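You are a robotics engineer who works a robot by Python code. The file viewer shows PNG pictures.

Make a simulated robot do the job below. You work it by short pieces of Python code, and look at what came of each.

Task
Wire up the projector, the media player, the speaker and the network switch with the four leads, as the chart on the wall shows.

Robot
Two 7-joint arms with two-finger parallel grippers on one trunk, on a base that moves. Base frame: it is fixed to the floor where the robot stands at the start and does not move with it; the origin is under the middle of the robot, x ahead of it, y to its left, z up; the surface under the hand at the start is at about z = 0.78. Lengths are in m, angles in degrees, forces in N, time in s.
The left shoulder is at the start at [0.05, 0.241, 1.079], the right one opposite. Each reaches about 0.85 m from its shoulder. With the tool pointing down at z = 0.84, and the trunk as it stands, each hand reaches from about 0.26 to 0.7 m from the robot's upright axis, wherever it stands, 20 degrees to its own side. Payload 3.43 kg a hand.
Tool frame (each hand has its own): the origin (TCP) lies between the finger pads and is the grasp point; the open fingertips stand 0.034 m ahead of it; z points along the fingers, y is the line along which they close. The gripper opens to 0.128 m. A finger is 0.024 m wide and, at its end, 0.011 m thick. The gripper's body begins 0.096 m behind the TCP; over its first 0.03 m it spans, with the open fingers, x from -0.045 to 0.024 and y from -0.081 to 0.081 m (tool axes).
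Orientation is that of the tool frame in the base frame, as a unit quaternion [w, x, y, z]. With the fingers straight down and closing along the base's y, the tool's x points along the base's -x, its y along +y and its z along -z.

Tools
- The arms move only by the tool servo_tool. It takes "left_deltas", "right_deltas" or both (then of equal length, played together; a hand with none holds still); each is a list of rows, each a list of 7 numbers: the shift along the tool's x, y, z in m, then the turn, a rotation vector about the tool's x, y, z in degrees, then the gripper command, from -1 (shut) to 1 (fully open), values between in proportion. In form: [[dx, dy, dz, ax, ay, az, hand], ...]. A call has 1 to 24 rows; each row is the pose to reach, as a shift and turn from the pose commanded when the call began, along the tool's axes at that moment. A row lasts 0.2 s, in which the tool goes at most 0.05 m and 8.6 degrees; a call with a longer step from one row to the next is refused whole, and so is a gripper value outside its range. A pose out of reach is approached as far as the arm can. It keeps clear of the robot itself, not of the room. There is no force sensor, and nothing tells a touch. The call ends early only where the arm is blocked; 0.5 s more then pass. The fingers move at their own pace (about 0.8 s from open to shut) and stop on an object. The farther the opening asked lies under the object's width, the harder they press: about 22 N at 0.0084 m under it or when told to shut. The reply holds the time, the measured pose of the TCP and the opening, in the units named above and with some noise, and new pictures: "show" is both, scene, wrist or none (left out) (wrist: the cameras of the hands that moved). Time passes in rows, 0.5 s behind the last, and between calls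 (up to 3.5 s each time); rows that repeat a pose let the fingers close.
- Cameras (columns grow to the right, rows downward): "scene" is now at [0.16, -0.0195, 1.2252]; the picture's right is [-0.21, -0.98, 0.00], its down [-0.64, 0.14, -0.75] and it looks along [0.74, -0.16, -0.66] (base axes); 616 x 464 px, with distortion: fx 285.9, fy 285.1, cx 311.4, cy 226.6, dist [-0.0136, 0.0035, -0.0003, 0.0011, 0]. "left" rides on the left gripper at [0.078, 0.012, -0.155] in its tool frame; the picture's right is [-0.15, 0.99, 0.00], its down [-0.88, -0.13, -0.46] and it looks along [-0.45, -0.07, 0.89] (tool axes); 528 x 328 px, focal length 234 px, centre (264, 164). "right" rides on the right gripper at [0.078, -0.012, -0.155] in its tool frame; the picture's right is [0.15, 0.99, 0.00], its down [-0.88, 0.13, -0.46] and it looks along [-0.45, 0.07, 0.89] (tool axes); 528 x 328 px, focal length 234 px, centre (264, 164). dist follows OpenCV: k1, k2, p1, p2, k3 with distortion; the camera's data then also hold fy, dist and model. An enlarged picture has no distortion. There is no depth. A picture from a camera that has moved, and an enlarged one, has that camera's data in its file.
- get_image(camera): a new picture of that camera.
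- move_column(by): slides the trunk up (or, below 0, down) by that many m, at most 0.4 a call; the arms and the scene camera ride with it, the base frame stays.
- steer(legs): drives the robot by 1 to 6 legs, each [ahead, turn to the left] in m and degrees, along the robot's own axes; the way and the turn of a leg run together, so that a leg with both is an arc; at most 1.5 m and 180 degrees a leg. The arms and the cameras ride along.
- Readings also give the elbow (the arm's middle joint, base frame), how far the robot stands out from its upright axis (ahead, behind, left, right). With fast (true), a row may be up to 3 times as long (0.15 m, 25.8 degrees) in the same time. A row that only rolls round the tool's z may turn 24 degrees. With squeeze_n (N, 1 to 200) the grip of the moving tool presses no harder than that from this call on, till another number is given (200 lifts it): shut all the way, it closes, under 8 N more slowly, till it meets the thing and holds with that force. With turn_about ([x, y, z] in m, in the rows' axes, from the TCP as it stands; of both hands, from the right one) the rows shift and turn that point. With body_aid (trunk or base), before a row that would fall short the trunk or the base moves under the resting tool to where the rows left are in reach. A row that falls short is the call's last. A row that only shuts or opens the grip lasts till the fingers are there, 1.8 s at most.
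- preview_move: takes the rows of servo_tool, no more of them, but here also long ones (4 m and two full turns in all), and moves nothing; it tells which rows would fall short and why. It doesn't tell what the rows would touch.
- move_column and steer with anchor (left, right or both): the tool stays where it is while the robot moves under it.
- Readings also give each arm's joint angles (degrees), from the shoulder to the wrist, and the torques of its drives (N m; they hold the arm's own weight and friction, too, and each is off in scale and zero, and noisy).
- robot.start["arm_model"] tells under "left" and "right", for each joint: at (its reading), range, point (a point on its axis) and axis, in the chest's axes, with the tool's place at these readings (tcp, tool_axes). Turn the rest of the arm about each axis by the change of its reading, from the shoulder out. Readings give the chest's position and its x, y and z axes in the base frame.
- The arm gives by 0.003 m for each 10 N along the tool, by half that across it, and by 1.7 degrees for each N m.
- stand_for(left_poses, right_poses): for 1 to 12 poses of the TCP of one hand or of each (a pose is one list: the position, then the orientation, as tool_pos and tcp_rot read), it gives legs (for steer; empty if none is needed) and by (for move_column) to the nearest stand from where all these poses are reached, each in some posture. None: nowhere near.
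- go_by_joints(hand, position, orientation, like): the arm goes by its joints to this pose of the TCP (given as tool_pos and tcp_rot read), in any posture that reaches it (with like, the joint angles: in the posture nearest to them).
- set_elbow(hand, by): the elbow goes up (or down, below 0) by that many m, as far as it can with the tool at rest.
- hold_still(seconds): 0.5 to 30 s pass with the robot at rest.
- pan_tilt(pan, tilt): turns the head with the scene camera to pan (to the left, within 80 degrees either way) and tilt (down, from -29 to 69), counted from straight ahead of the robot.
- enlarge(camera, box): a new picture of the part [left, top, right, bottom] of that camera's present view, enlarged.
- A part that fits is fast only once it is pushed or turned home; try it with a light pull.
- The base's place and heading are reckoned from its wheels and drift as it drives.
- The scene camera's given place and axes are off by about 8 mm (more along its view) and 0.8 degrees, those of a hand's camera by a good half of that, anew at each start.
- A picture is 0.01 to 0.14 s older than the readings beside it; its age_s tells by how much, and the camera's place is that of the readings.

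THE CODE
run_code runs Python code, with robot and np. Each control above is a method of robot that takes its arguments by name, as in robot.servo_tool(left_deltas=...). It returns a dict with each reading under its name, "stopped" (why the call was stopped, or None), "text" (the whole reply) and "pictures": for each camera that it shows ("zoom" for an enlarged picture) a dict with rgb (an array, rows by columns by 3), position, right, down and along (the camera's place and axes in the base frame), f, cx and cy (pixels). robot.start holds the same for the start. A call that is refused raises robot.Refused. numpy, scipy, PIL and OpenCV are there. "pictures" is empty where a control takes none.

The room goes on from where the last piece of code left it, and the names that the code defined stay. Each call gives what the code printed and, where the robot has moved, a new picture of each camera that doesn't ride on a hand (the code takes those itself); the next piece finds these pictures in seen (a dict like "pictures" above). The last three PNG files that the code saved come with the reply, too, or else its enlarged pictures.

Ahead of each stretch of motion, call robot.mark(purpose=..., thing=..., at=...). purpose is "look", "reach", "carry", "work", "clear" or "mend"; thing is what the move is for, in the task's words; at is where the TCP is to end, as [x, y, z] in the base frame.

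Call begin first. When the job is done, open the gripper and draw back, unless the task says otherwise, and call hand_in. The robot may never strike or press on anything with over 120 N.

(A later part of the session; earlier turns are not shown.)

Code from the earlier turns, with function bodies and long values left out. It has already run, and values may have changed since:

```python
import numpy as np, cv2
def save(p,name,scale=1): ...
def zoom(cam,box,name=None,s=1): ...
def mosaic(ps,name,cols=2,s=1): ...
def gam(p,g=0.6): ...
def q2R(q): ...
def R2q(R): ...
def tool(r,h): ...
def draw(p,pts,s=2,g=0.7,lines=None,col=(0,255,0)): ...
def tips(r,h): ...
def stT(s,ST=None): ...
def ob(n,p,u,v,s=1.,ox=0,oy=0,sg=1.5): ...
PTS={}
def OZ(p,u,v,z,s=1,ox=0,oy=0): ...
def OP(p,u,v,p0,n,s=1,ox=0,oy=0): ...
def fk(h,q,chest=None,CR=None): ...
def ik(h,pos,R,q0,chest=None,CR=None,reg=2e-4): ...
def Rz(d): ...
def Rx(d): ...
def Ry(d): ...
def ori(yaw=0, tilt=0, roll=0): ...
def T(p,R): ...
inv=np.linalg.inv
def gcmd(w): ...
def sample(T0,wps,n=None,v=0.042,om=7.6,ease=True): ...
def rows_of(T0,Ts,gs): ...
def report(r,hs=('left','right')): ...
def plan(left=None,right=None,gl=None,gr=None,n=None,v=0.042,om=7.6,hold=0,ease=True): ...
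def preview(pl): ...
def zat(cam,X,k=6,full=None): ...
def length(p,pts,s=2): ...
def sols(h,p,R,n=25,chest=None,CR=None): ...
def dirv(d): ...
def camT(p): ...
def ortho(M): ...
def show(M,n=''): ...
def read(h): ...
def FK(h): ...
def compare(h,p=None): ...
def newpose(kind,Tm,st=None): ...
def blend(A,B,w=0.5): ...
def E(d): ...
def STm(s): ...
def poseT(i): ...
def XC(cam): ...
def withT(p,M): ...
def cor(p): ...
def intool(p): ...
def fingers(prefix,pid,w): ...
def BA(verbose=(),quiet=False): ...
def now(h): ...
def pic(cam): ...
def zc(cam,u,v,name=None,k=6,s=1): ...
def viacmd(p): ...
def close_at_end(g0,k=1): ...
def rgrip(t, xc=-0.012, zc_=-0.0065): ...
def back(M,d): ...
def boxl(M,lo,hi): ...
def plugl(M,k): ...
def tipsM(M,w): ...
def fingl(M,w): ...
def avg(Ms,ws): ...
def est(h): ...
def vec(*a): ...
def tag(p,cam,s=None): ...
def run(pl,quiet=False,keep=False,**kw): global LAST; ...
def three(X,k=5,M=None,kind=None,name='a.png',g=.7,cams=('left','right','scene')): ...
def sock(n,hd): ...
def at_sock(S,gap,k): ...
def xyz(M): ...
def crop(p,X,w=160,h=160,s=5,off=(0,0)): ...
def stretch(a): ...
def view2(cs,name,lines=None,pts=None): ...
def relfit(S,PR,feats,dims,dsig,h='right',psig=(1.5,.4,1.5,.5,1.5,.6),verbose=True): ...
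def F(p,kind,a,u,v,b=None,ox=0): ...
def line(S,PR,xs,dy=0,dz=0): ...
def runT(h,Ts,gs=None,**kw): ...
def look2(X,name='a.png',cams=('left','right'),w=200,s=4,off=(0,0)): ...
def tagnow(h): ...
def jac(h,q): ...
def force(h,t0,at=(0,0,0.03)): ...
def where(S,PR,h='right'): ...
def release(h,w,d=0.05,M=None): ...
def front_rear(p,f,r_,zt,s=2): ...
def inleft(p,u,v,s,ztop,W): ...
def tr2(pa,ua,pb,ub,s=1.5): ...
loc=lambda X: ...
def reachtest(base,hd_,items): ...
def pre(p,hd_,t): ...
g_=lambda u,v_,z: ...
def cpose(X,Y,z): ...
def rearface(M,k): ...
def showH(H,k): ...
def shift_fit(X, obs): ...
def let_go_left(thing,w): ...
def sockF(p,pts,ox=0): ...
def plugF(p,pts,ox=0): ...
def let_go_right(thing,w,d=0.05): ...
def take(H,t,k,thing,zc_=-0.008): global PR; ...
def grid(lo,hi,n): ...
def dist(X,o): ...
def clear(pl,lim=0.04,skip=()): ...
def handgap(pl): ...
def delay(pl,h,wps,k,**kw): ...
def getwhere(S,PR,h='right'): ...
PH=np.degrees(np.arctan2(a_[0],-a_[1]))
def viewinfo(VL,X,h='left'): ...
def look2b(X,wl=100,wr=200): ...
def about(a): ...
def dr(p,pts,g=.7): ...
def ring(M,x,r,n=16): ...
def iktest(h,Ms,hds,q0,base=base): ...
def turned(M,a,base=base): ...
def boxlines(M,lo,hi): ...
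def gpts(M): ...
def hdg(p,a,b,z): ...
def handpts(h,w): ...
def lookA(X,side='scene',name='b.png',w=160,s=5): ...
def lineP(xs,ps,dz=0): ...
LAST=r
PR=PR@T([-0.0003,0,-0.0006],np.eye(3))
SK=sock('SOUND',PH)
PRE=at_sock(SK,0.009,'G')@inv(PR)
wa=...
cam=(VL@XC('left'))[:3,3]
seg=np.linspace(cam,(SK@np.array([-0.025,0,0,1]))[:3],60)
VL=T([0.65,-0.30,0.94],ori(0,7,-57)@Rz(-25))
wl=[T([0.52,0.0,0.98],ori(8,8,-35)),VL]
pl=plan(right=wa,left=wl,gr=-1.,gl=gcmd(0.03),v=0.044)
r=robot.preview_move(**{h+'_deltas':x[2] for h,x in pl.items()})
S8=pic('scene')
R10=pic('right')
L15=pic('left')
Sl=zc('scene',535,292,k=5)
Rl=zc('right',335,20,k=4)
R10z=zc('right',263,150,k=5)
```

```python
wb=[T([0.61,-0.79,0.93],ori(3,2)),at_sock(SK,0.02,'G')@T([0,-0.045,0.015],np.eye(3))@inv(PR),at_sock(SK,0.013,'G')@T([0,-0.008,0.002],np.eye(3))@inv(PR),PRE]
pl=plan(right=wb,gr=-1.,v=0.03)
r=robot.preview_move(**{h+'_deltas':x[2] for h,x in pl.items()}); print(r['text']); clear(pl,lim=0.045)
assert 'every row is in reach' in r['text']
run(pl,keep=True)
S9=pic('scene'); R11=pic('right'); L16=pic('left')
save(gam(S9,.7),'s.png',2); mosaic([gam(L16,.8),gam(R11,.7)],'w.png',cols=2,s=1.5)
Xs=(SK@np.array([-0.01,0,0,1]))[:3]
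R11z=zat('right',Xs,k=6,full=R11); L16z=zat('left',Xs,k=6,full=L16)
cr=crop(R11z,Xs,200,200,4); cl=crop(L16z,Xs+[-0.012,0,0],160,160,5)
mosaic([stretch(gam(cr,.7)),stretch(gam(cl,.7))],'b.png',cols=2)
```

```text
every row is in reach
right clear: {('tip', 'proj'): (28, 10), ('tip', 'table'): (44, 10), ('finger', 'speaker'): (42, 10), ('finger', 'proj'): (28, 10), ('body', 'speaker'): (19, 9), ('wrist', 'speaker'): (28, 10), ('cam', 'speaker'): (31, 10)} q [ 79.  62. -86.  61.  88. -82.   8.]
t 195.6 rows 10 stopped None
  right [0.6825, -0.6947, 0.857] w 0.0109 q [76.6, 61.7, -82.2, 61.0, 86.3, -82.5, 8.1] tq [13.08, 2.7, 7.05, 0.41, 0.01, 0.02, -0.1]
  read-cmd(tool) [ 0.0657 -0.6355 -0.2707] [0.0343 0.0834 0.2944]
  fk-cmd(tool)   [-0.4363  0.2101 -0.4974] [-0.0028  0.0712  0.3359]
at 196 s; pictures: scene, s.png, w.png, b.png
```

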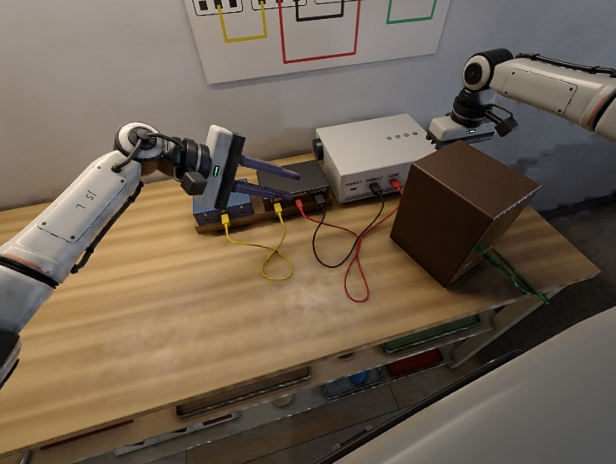

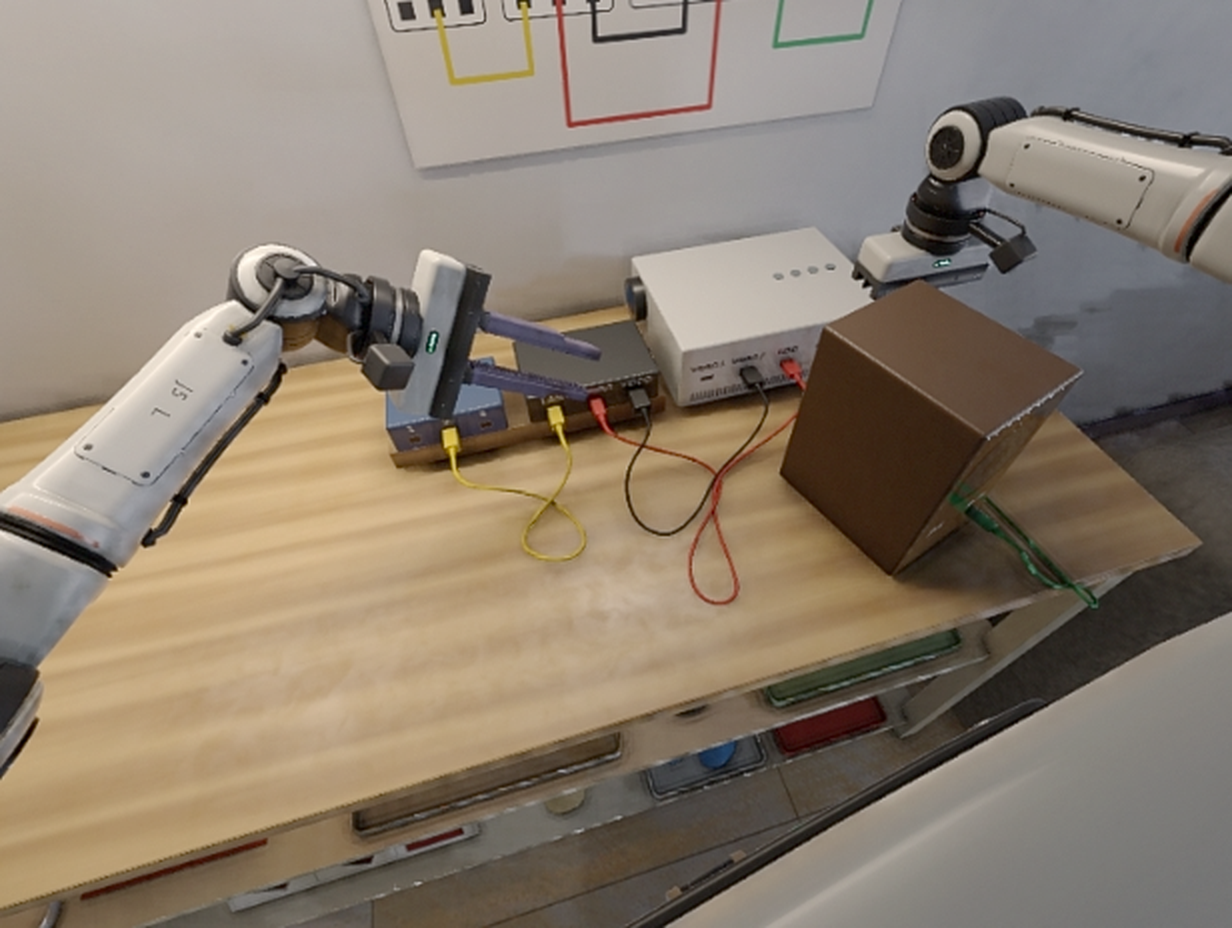

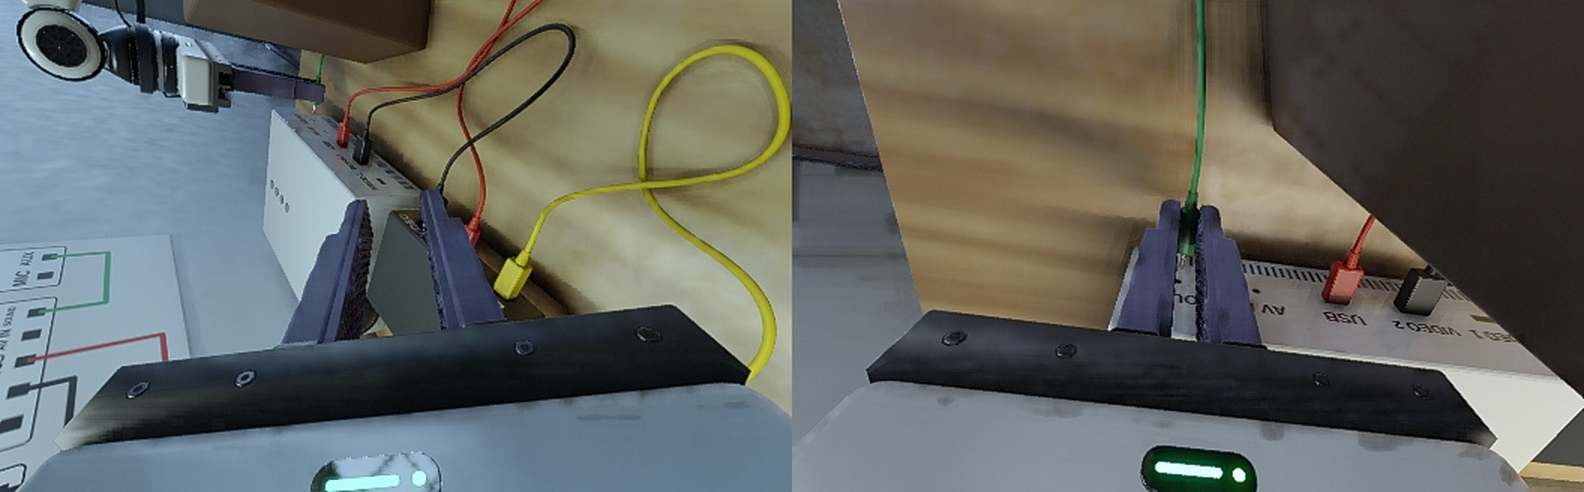

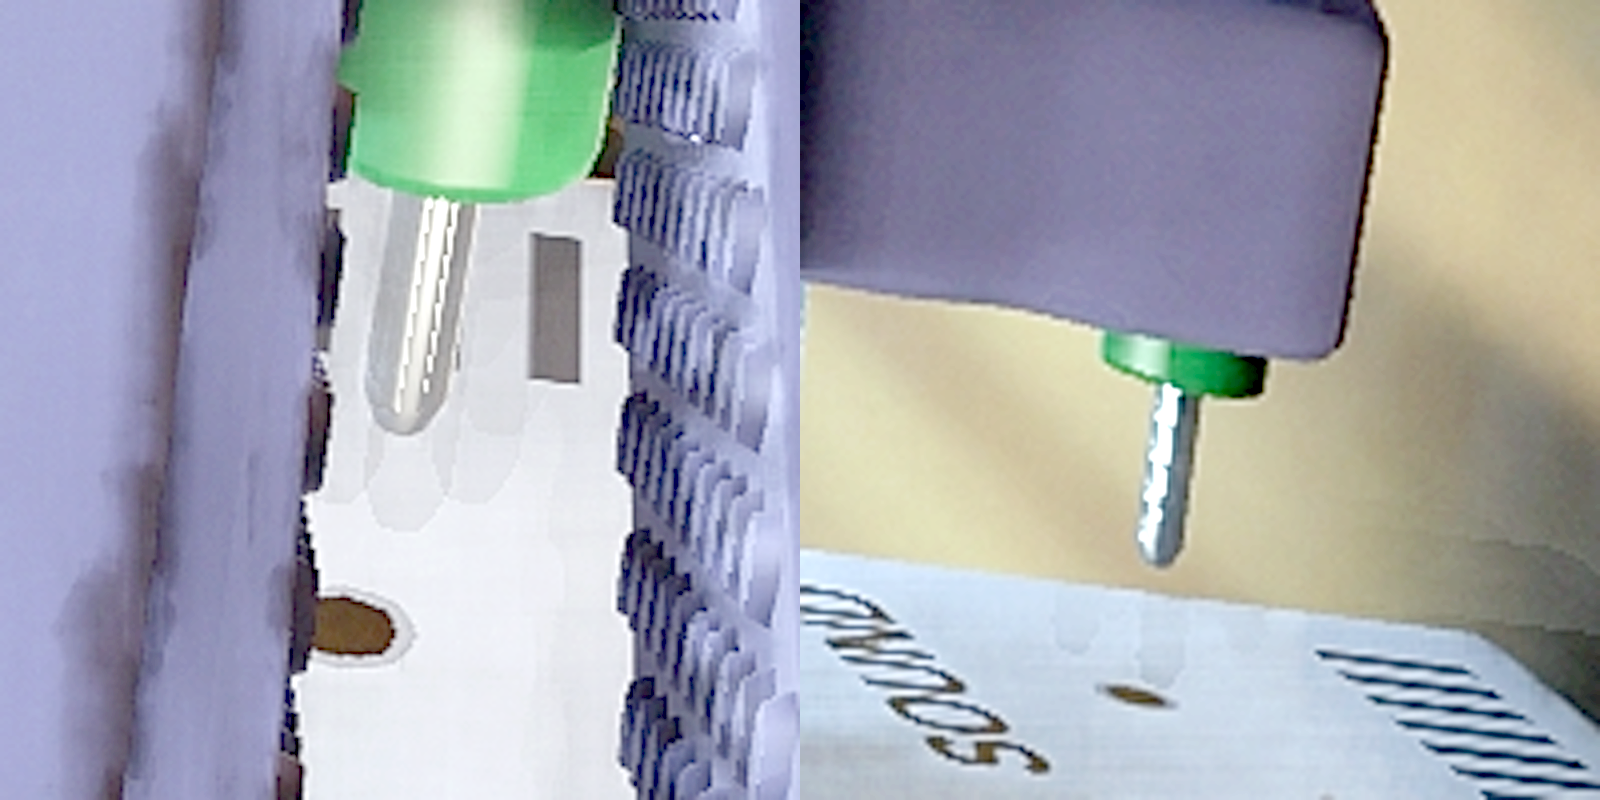

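```python
Xr=((now('right')@PR)@np.array([-0.02,0,0,1]))[:3]
cl2=crop(L16z,Xr,200,200,4); R11y=zat('right',Xr+[-0.005,0,0],k=6,full=R11); cr2=crop(R11y,Xr+[-0.008,0,0],200,200,4)
mosaic([stretch(gam(cr2,.7)),stretch(gam(cl2,.7))],'b.png',cols=2)
R11w=zat('right',PTS['AVIN']+[0,-0.01,0],k=3,full=R11); save(gam(R11w,.7),'c.png',2)
```

```text
at 196 s; pictures: b.png, c.png
```

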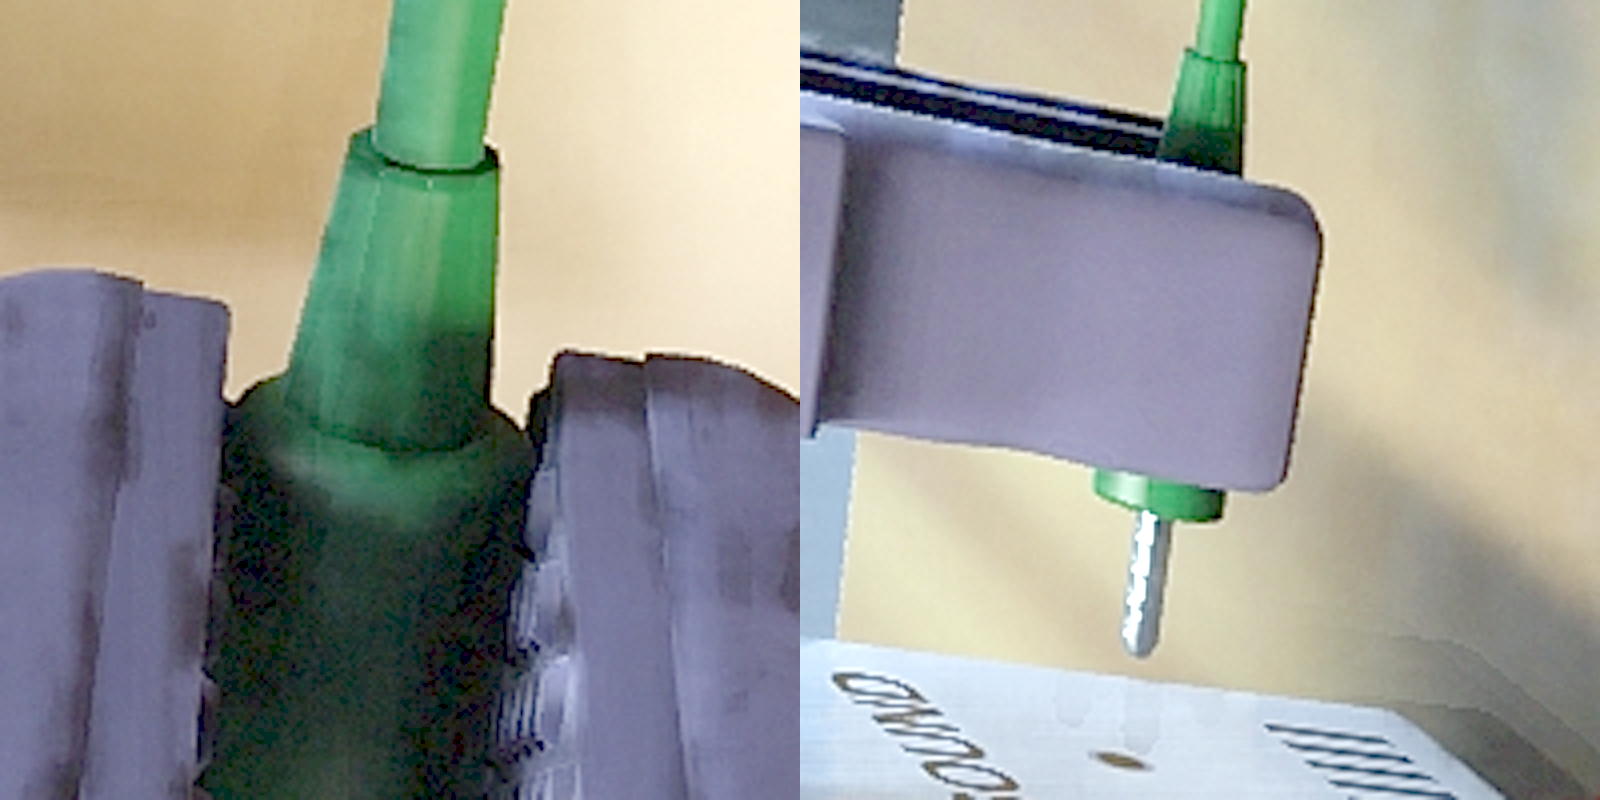

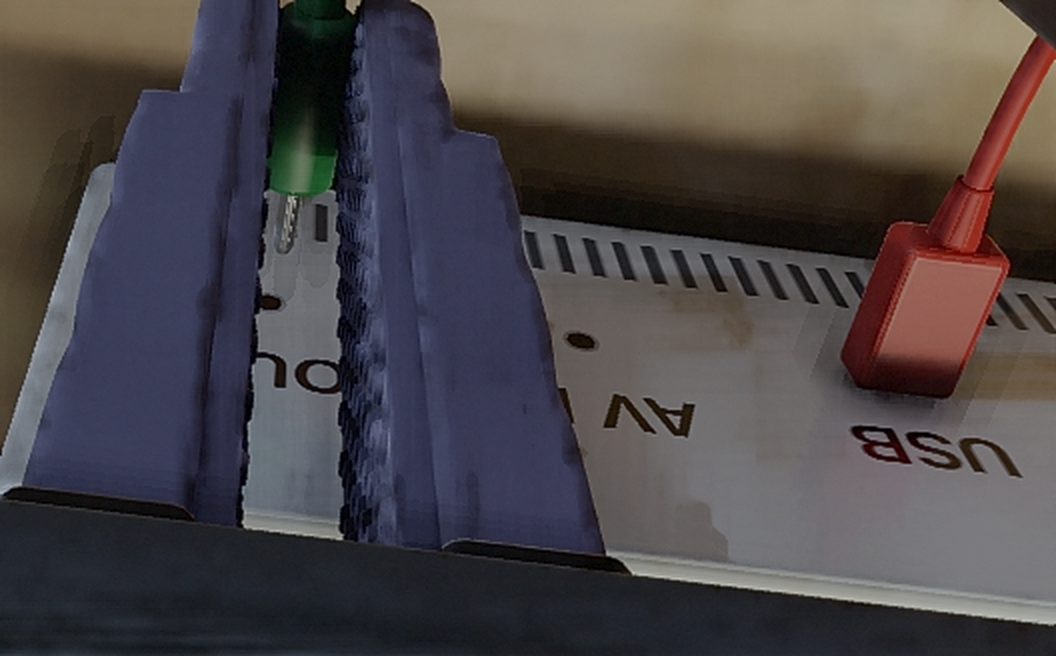

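```python
dims=dict(s=0.014,r=0.00175,bo=0.038,L=0.028,m=0.052,zt=0.046); dsig=dict(s=.2,r=.05,bo=.4,L=.3,m=.4,zt=1.5)
feats=[F(cr,'S','(0,0,0)',345,625),F(cr,'P','(s-r,0,0)',404,392),F(cr,'P','(0,0,0)',435,205,'(s,0,0)'),
 F(cr2,'P','(-bo,0,0)',426,146),F(cr2,'P','(-L,0,0)',387,410),
 F(R11w,'S','(0,m,0)',580.5/2,341/2),
 F(cl,'S','(0,0,0)',1136,695,ox=800),F(cl,'P','(s-r,0,0)',1160,547,ox=800),F(cl,'P','(0,0,0)',1183,371,ox=800),F(cl2,'P','(-bo,0,0)',1217,55,ox=800)]
SK1,PR1,d1,W1_=relfit(SK,PR,feats,dims,dsig)
print((inv(SK)@SK1)[:3,3]*1000)
```

```text
res [-0.1 -0.3  0.2  0.1 -0.3  0.3  0.2 -0.3 -0.2  0.2  0.2 -0.   0.2  0.1 -0.3 -0.   0.5  0.1 -0.3]
{'s': np.float64(14.02), 'r': np.float64(1.75), 'bo': np.float64(37.99), 'L': np.float64(27.9), 'm': np.float64(51.77), 'zt': np.float64(46.0)}
PR change [0.17 0.06 0.34 0.   0.13 0.14] S change [ 0.36 -0.63  0.31 -0.03 -0.    0.09]
shoulder in socket frame [-9.52  0.95  0.06  0.05  0.14  0.05] +- [0.27 0.18 0.37 0.55 0.5  0.31]
[ 0.7037 -0.8379  0.2452]
at 196 s; pictures: none, as the robot has not moved
```

```python
SK,PR=SK1,PR1
robot.mark(purpose='work',thing='green lead, second plug into projector SOUND',at=xyz(line(SK,PR,[0])[0]))
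runT('right',line(SK,PR,[-0.019,-0.0153]),keep=True); where(SK,PR)
tq0=np.array(LAST['right_joint torques'])
ca,cb=lookA((SK@np.array([-0.005,0,0,1]))[:3],side='left',w=130,s=6)
```

```text
t 196.5 rows 2 stopped None
  right [0.6897, -0.6951, 0.8562] w 0.0109 q [76.8, 59.9, -82.0, 57.6, 86.2, -82.7, 6.5] tq [14.33, 1.87, 6.87, 0.49, -0.05, -0.14, -0.06]
  read-cmd(tool) [ 1.086  -0.6531  0.3735] [-0.0174  0.2242  0.244 ]
  fk-cmd(tool)   [ 0.2295 -0.8632 -0.0933] [-0.0604  0.2734  0.3167]
plug in socket frame [-15.88  -0.87  -0.11] [ 0.06  0.26 -0.3 ]
at 196 s; pictures: scene, b.png
```

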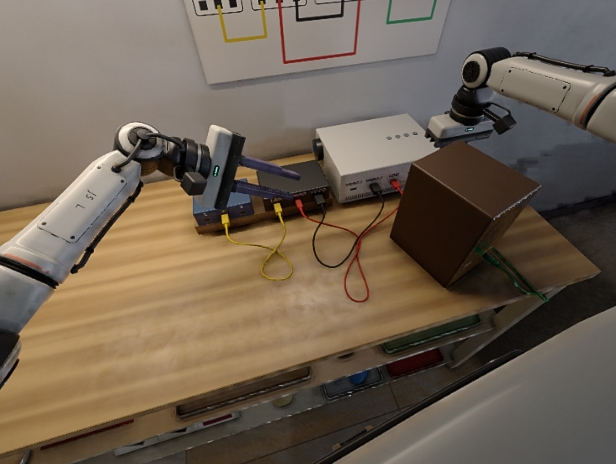

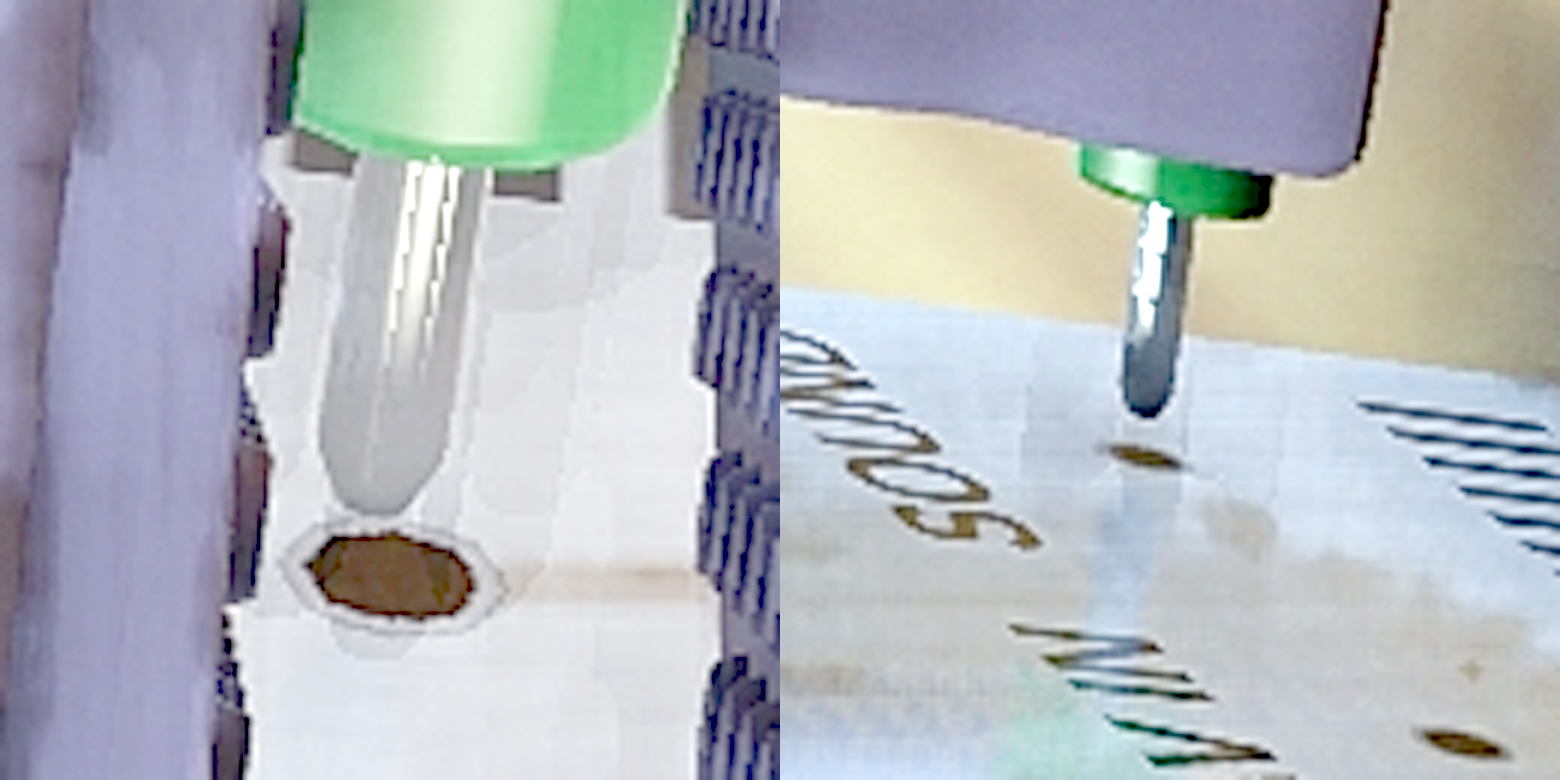

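```python
dims=dict(s=0.014,r=0.00175); dsig=dict(s=.1,r=.05)
feats=[F(ca,'S','(0,0,0)',393,576),F(ca,'P','(s-r,0,0)',380,452),F(ca,'P','(0,0,0)',424,170,'(s,0,0)'),
 F(cb,'S','(0,0,0)',1145,456,ox=780),F(cb,'P','(s-r,0,0)',1147,393,ox=780),F(cb,'P','(0,0,0)',1174,187,ox=780)]
SK1,PR1,d1,W1_=relfit(SK,PR,feats,dims,dsig,psig=(.3,.15,.3,.2,.3,.2))
dd=(inv(SK)@SK1)[:3,3]; print(dd*1000)
assert np.abs(dd).max()<0.0025
SK,PR=SK1,PR1
runT('right',line(SK,PR,[-0.0148,-0.012,-0.009]),keep=True); where(SK,PR); print(force('right',tq0))
ca,cb=lookA((SK@np.array([-0.005,0,0,1]))[:3],side='left',w=130,s=6)
```

```text
res [-0.  -0.1 -0.1  0.  -0.1 -0.1  0.2  0.1 -0.3  0.1  0.3]
{'s': np.float64(14.01), 'r': np.float64(1.75)}
PR change [-0.02  0.01  0.05 -0.   -0.    0.01] S change [ 0.19  0.4   0.19  0.    0.   -0.  ]
shoulder in socket frame [-2.   -0.85 -0.01 -0.01  0.01 -0.  ] +- [0.26 0.17 0.36 0.32 0.39 0.47]
[0.6799 0.8647 0.0601]
t 197.4 rows 3 stopped None
  right [0.6945, -0.6947, 0.8569] w 0.0109 q [77.0, 58.3, -81.9, 55.1, 86.1, -82.9, 5.6] tq [15.14, 1.03, 6.67, 0.84, 0.04, 0.46, -0.13]
  read-cmd(tool) [ 3.2521 -1.4471 -0.3656] [0.1023 0.3501 0.3619]
  fk-cmd(tool)   [ 1.3976 -0.5128  0.3117] [-0.0761  0.3748  0.345 ]
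plug in socket frame [-11.05  -0.83  -0.29] [ 0.04  0.37 -0.35]
[ 2.1806  0.6954 -1.3241]
at 197 s; pictures: scene, b.png
```

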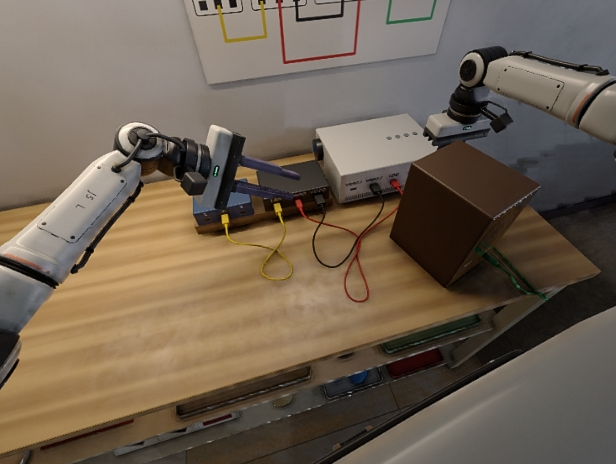

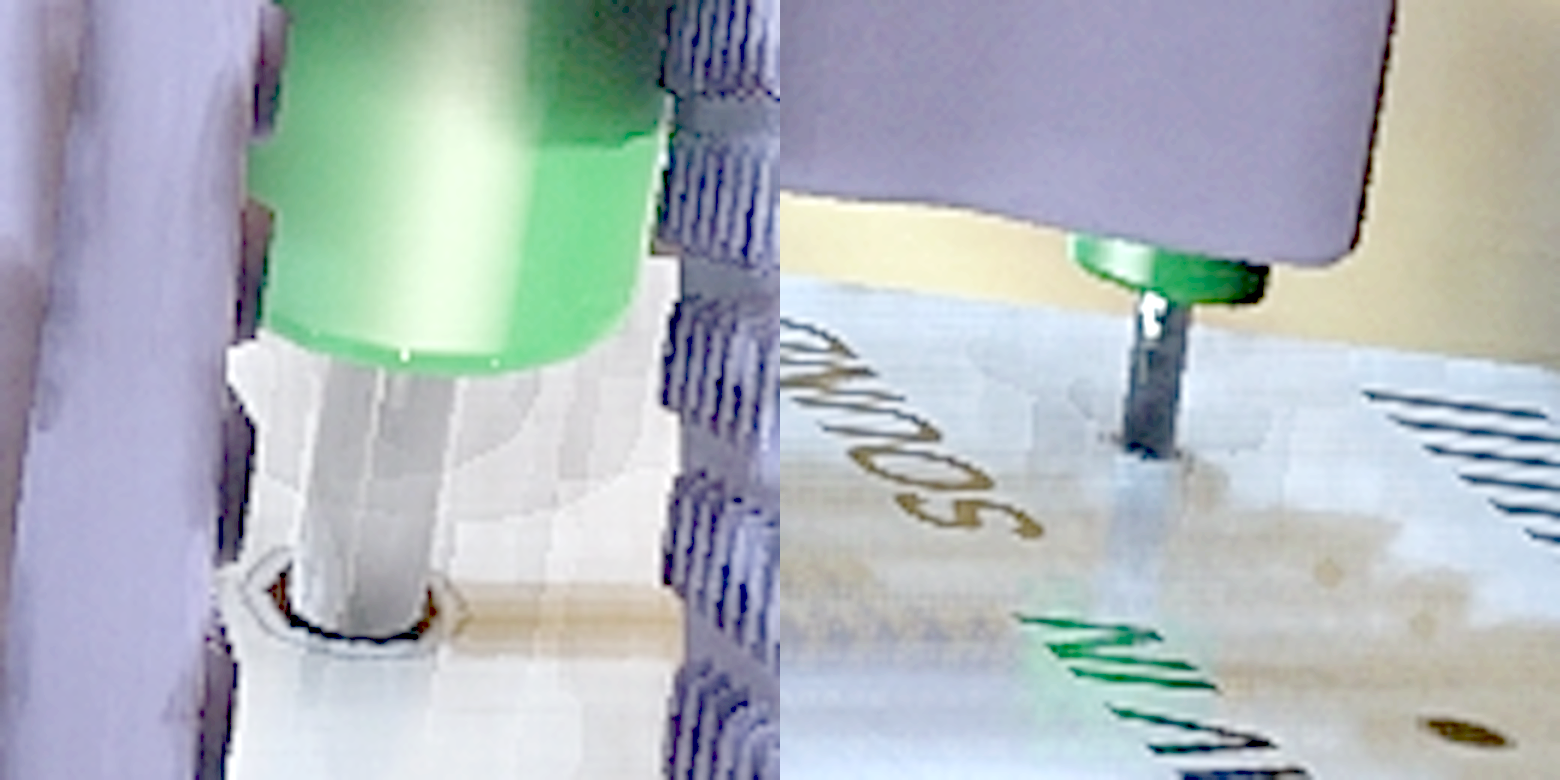

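```python
runT('right',lineP([-0.0055,-0.002,0.0015,0.005,0.0085],[-0.2,-0.3,-0.7,-1.1,-1.5],0.0003),keep=True); where(SK,PR); print(force('right',tq0))
b=zat('left',SK[:3,3],k=6); cb=crop(b,(SK@np.array([-0.005,0,0,1]))[:3],130,130,6)
a=zat('right',SK[:3,3],k=6); ca=crop(a,(SK@np.array([-0.005,0,0,1]))[:3],260,260,3)
mosaic([stretch(gam(ca,.7)),stretch(gam(cb,.7))],'b.png',cols=2)
```

```text
t 198.7 rows 5 stopped None
  right [0.7058, -0.6938, 0.8557] w 0.0109 q [77.3, 55.2, -81.4, 49.5, 85.9, -83.1, 2.7] tq [19.14, 0.1, 9.21, 0.37, -1.06, 4.69, 0.13]
  read-cmd(tool) [ 8.6998 -1.3632  0.4714] [-0.2379  1.8375  0.1357]
  fk-cmd(tool)   [ 8.6136 -0.9143 -0.3507] [-0.2298  1.7687  0.0316]
plug in socket frame [-1.04 -0.9  -0.37] [ 0.24  0.29 -0.05]
[18.5084 -1.7004 -3.3119]
at 199 s; pictures: scene, b.png
```

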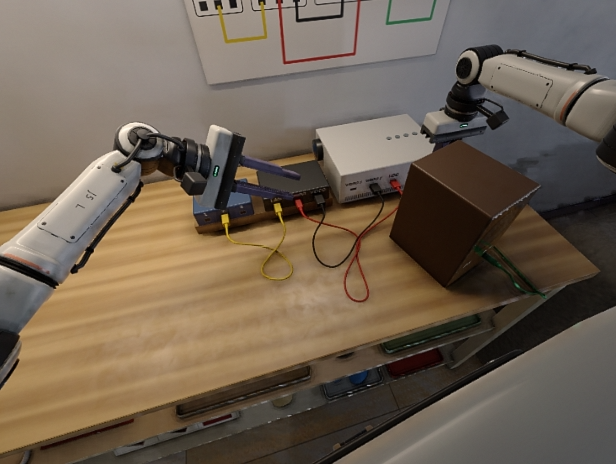

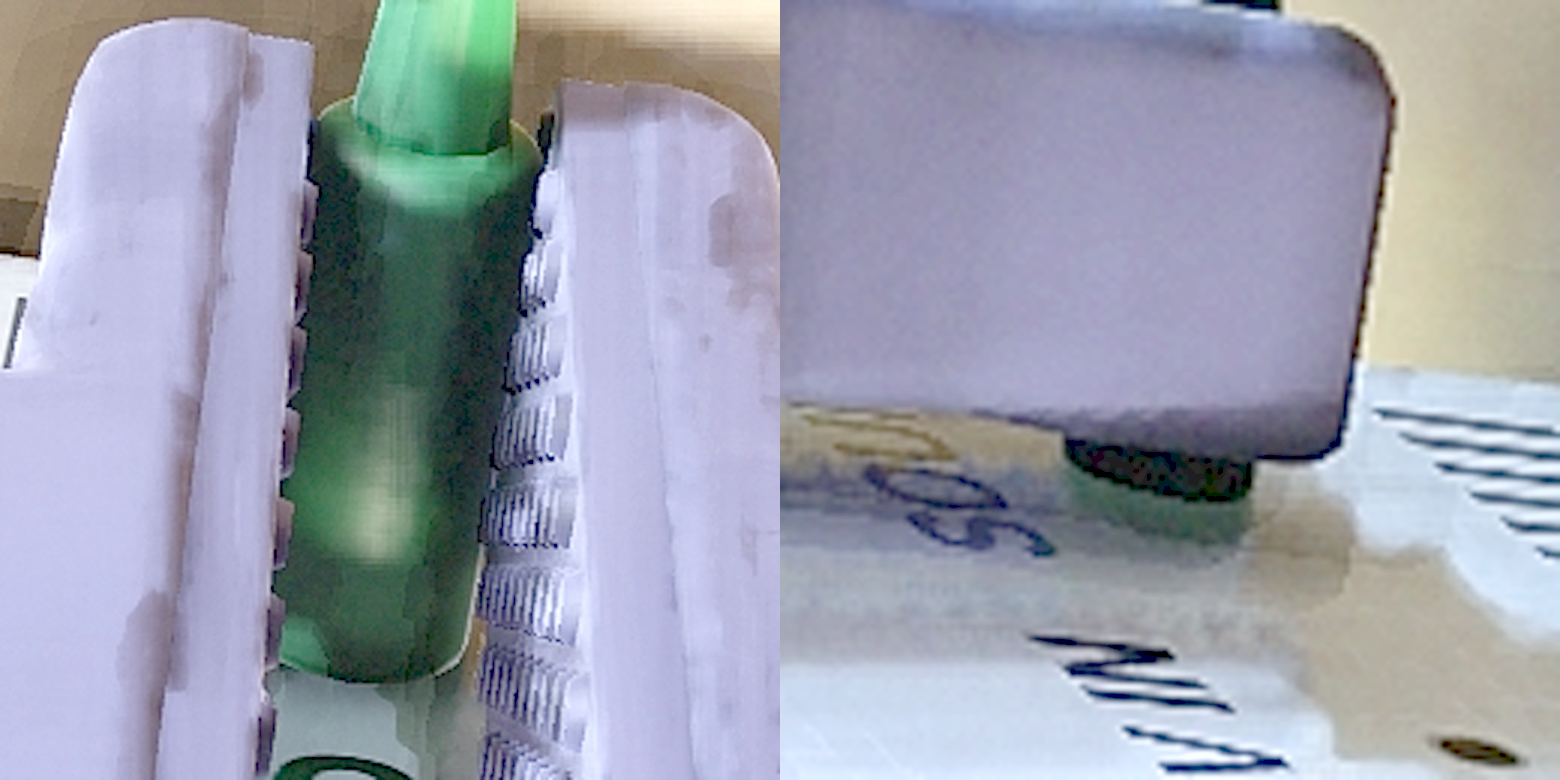

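```python
cb0=cb
runT('right',lineP([0.002,-0.003],[-0.4,0.2]),keep=True); where(SK,PR); print(force('right',tq0))
b=zat('left',SK[:3,3],k=6); cb=crop(b,(SK@np.array([-0.005,0,0,1]))[:3],130,130,6)
mosaic([stretch(gam(cb0,.7)),stretch(gam(cb,.7))],'b.png',cols=2)
```

```text
t 199.5 rows 2 stopped None
  right [0.7056, -0.6937, 0.8555] w 0.0109 q [77.1, 56.4, -81.2, 51.8, 85.6, -82.8, 3.9] tq [14.22, 2.5, 6.47, 1.9, 0.61, -1.03, -0.01]
  read-cmd(tool) [-1.7625 -1.2219  1.1931] [-0.2287 -0.3207  0.1322]
  fk-cmd(tool)   [-3.2916 -0.8763  0.747 ] [-0.1027 -0.2628  0.0683]
plug in socket frame [ 0.06 -0.93 -0.72] [ 0.13 -0.08 -0.08]
[-3.7294  1.9999  1.5515]
at 200 s; pictures: scene, b.png
```

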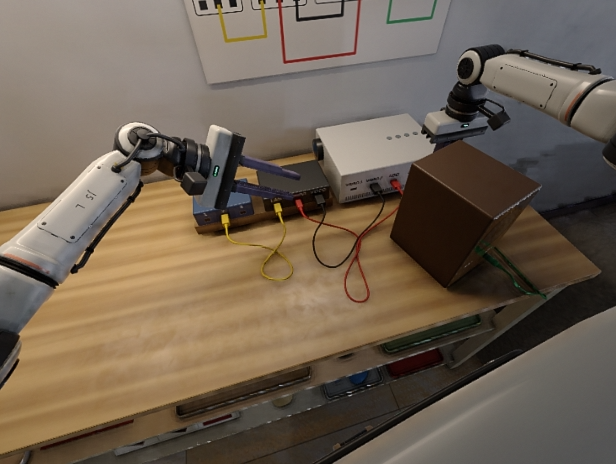

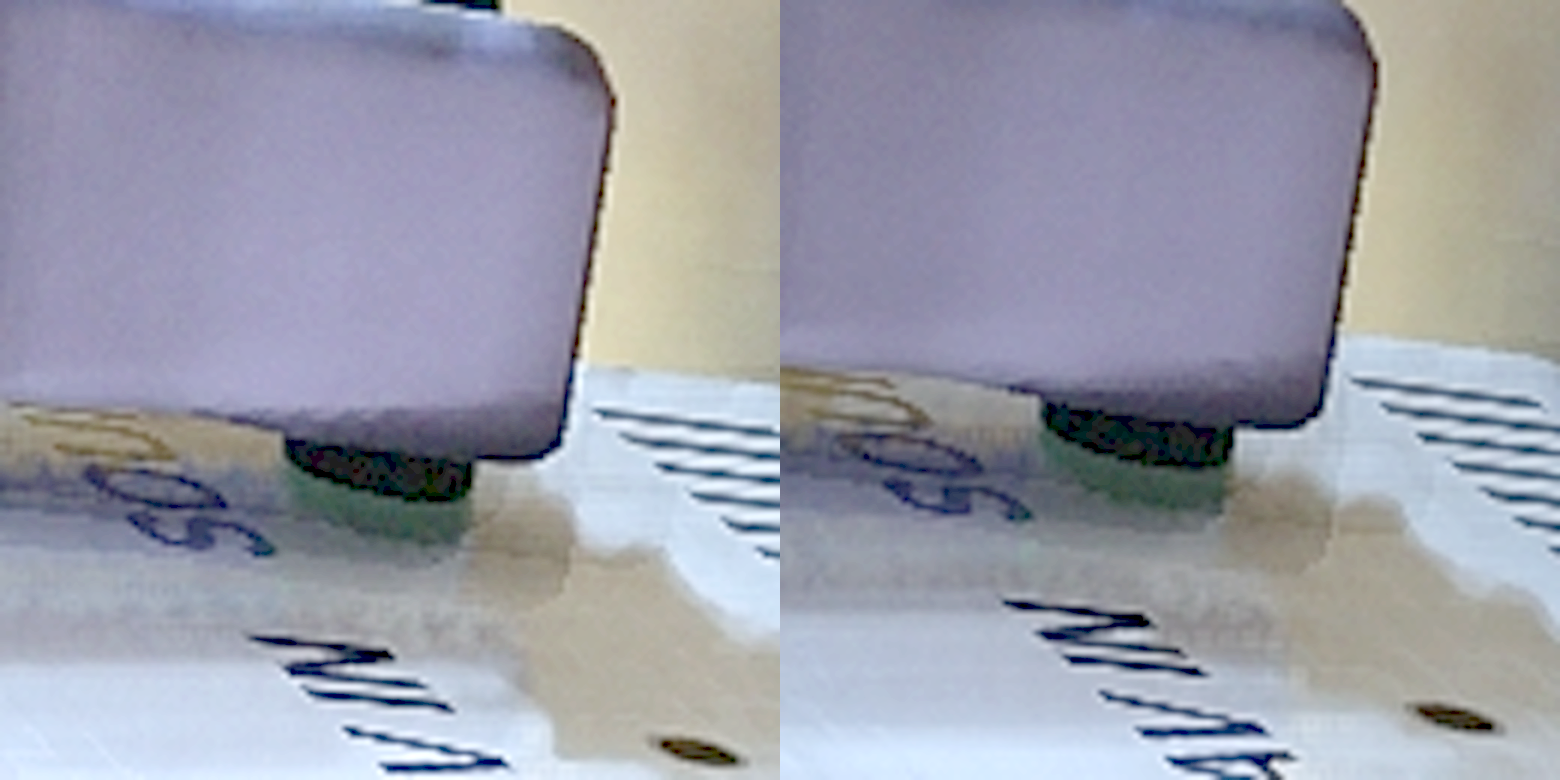

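```python
M=line(SK,PR,[-0.0003],dy=-0.0005)[0]; g=gcmd(0.028)
U=T([-0.004,-0.002,0.085],np.eye(3))@M
robot.mark(purpose='clear',thing='green lead, second plug',at=xyz(U))
runT('right',[M,M,blend(M,U,.25),blend(M,U,.7),U],[-1.,g,g,g,g],quiet=True)
Lf=pic('left'); Rf=pic('right')
z1=zat('left',(PTS['SOUND']+PTS['USB'])/2+[-0.015,0,0],k=5,full=Lf); z2=zat('right',PTS['AVIN']+[-0.015,0.01,0],k=2.5,full=Rf)
z3=zat('left',PTS['LAN']+[-0.015,-0.04,0],k=2.5,full=Lf)
mosaic([gam(z1,.7),gam(z2,.7)],'a.png',cols=1,s=2)
Sg=zc('scene',510,275,k=5); save(gam(Sg,.6),'b.png',2)
```

```text
t 201.4 rows 5 stopped None
  right [0.7011, -0.6956, 0.9422] w 0.0277 q [85.4, 58.3, -78.1, 54.6, 83.5, -94.1, 4.6] tq [14.59, 0.25, 6.13, 0.92, -0.09, -0.18, -0.09]
at 201 s; pictures: scene, a.png, b.png
```

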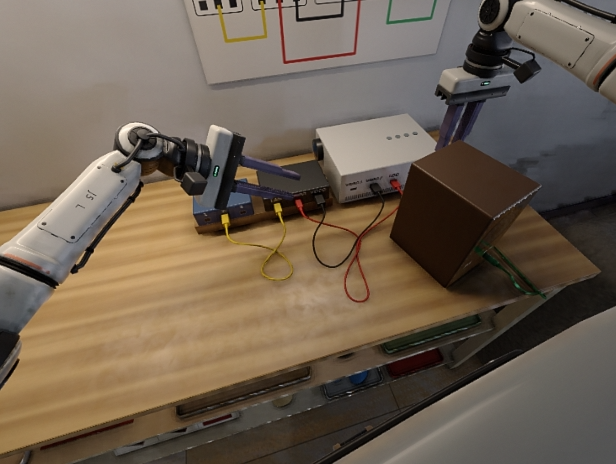

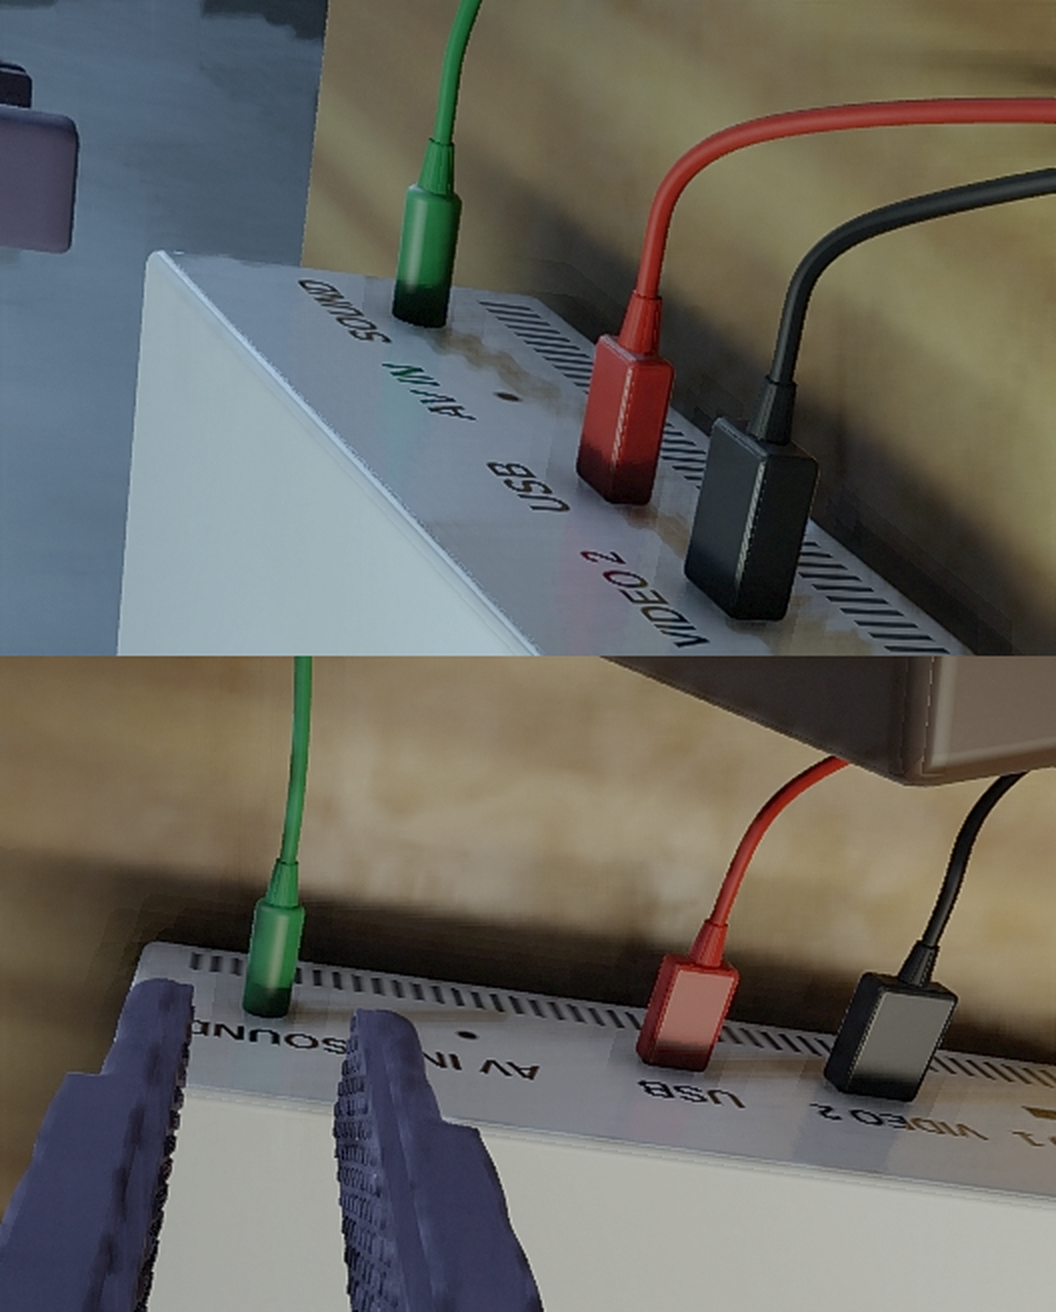

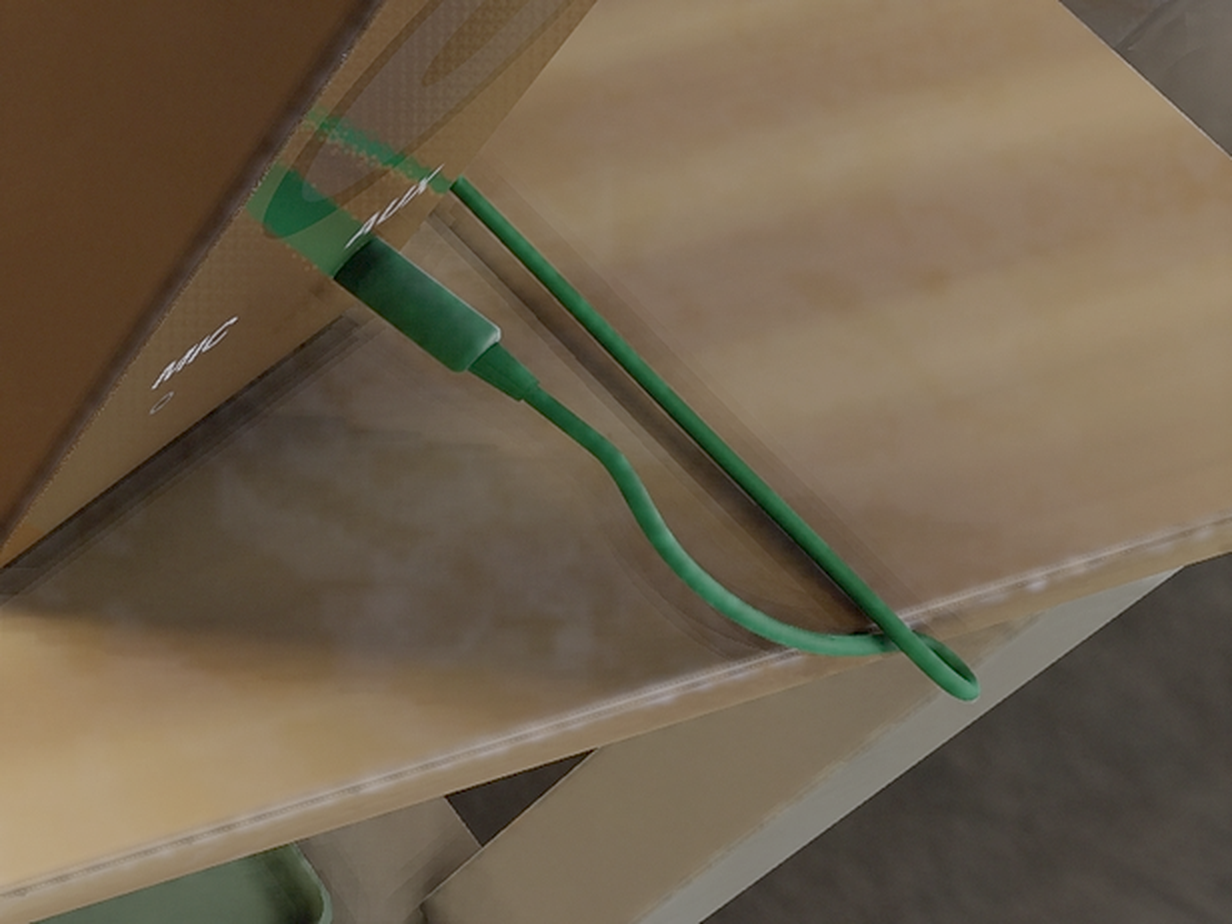

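```python
RE=T([0.50,-0.82,1.08],ori(2,10)); LE=T([0.46,-0.02,1.02],ori(5,8,-15))
pl=plan(left=[T([0.58,-0.20,0.985],ori(3,8,-40)),LE],right=[T([0.66,-0.76,1.03],ori(3,4)),RE],gl=lambda n:[gcmd(0.03)]*3+[1.]*(n-3),gr=lambda n:[gcmd(0.028)]*3+[1.]*(n-3))
r=robot.preview_move(**{h+'_deltas':x[2] for h,x in pl.items()}); print(r['text']); clear(pl,lim=0.05)
assert 'every row is in reach' in r['text']
robot.mark(purpose='clear',thing='all four leads',at=xyz(RE))
run(pl,quiet=True)
Sf=pic('scene'); save(gam(Sf,.75),'s.png',2)
za_=zat('scene',(PTS['sw2']+PTS['LAN'])/2+[-0.02,0,0],k=4.5,full=Sf); zb_=zat('scene',(PTS['VIDEO']+PTS['V1'])/2+[-0.02,-0.02,0],k=4,full=Sf)
mosaic([gam(za_,.7),gam(zb_,.7)],'a.png',cols=2,s=1.5)
Lf=pic('left'); zl=zat('left',PTS['LAN']+[-0.015,0,0],k=2.5,full=Lf); save(gam(zl,.7),'b.png',2.5)
```

```text
every row is in reach
left clear: {} q [  81.   52.  -63.  114.  -85.   94. -125.]
right clear: {('tip', 'speaker'): (36, 4), ('tip', 'proj'): (41, 1), ('finger', 'speaker'): (31, 4)} q [ 100.  101.  -70.   93.   89. -110.    1.]
t 204.0 rows 11 stopped None
  left [0.4525, -0.0248, 1.0219] w 0.128 q [81.2, 51.4, -62.5, 113.2, -84.7, 94.3, -124.8] tq [12.54, 1.79, 7.26, -0.62, 0.11, -0.23, 0.06]
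  right [0.4955, -0.8241, 1.0809] w 0.1282 q [97.7, 101.3, -67.8, 92.9, 89.4, -109.7, 1.3] tq [3.64, -2.49, 7.22, 0.64, -0.06, -0.04, -0.07]
at 204 s; pictures: scene, s.png, a.png, b.png
```

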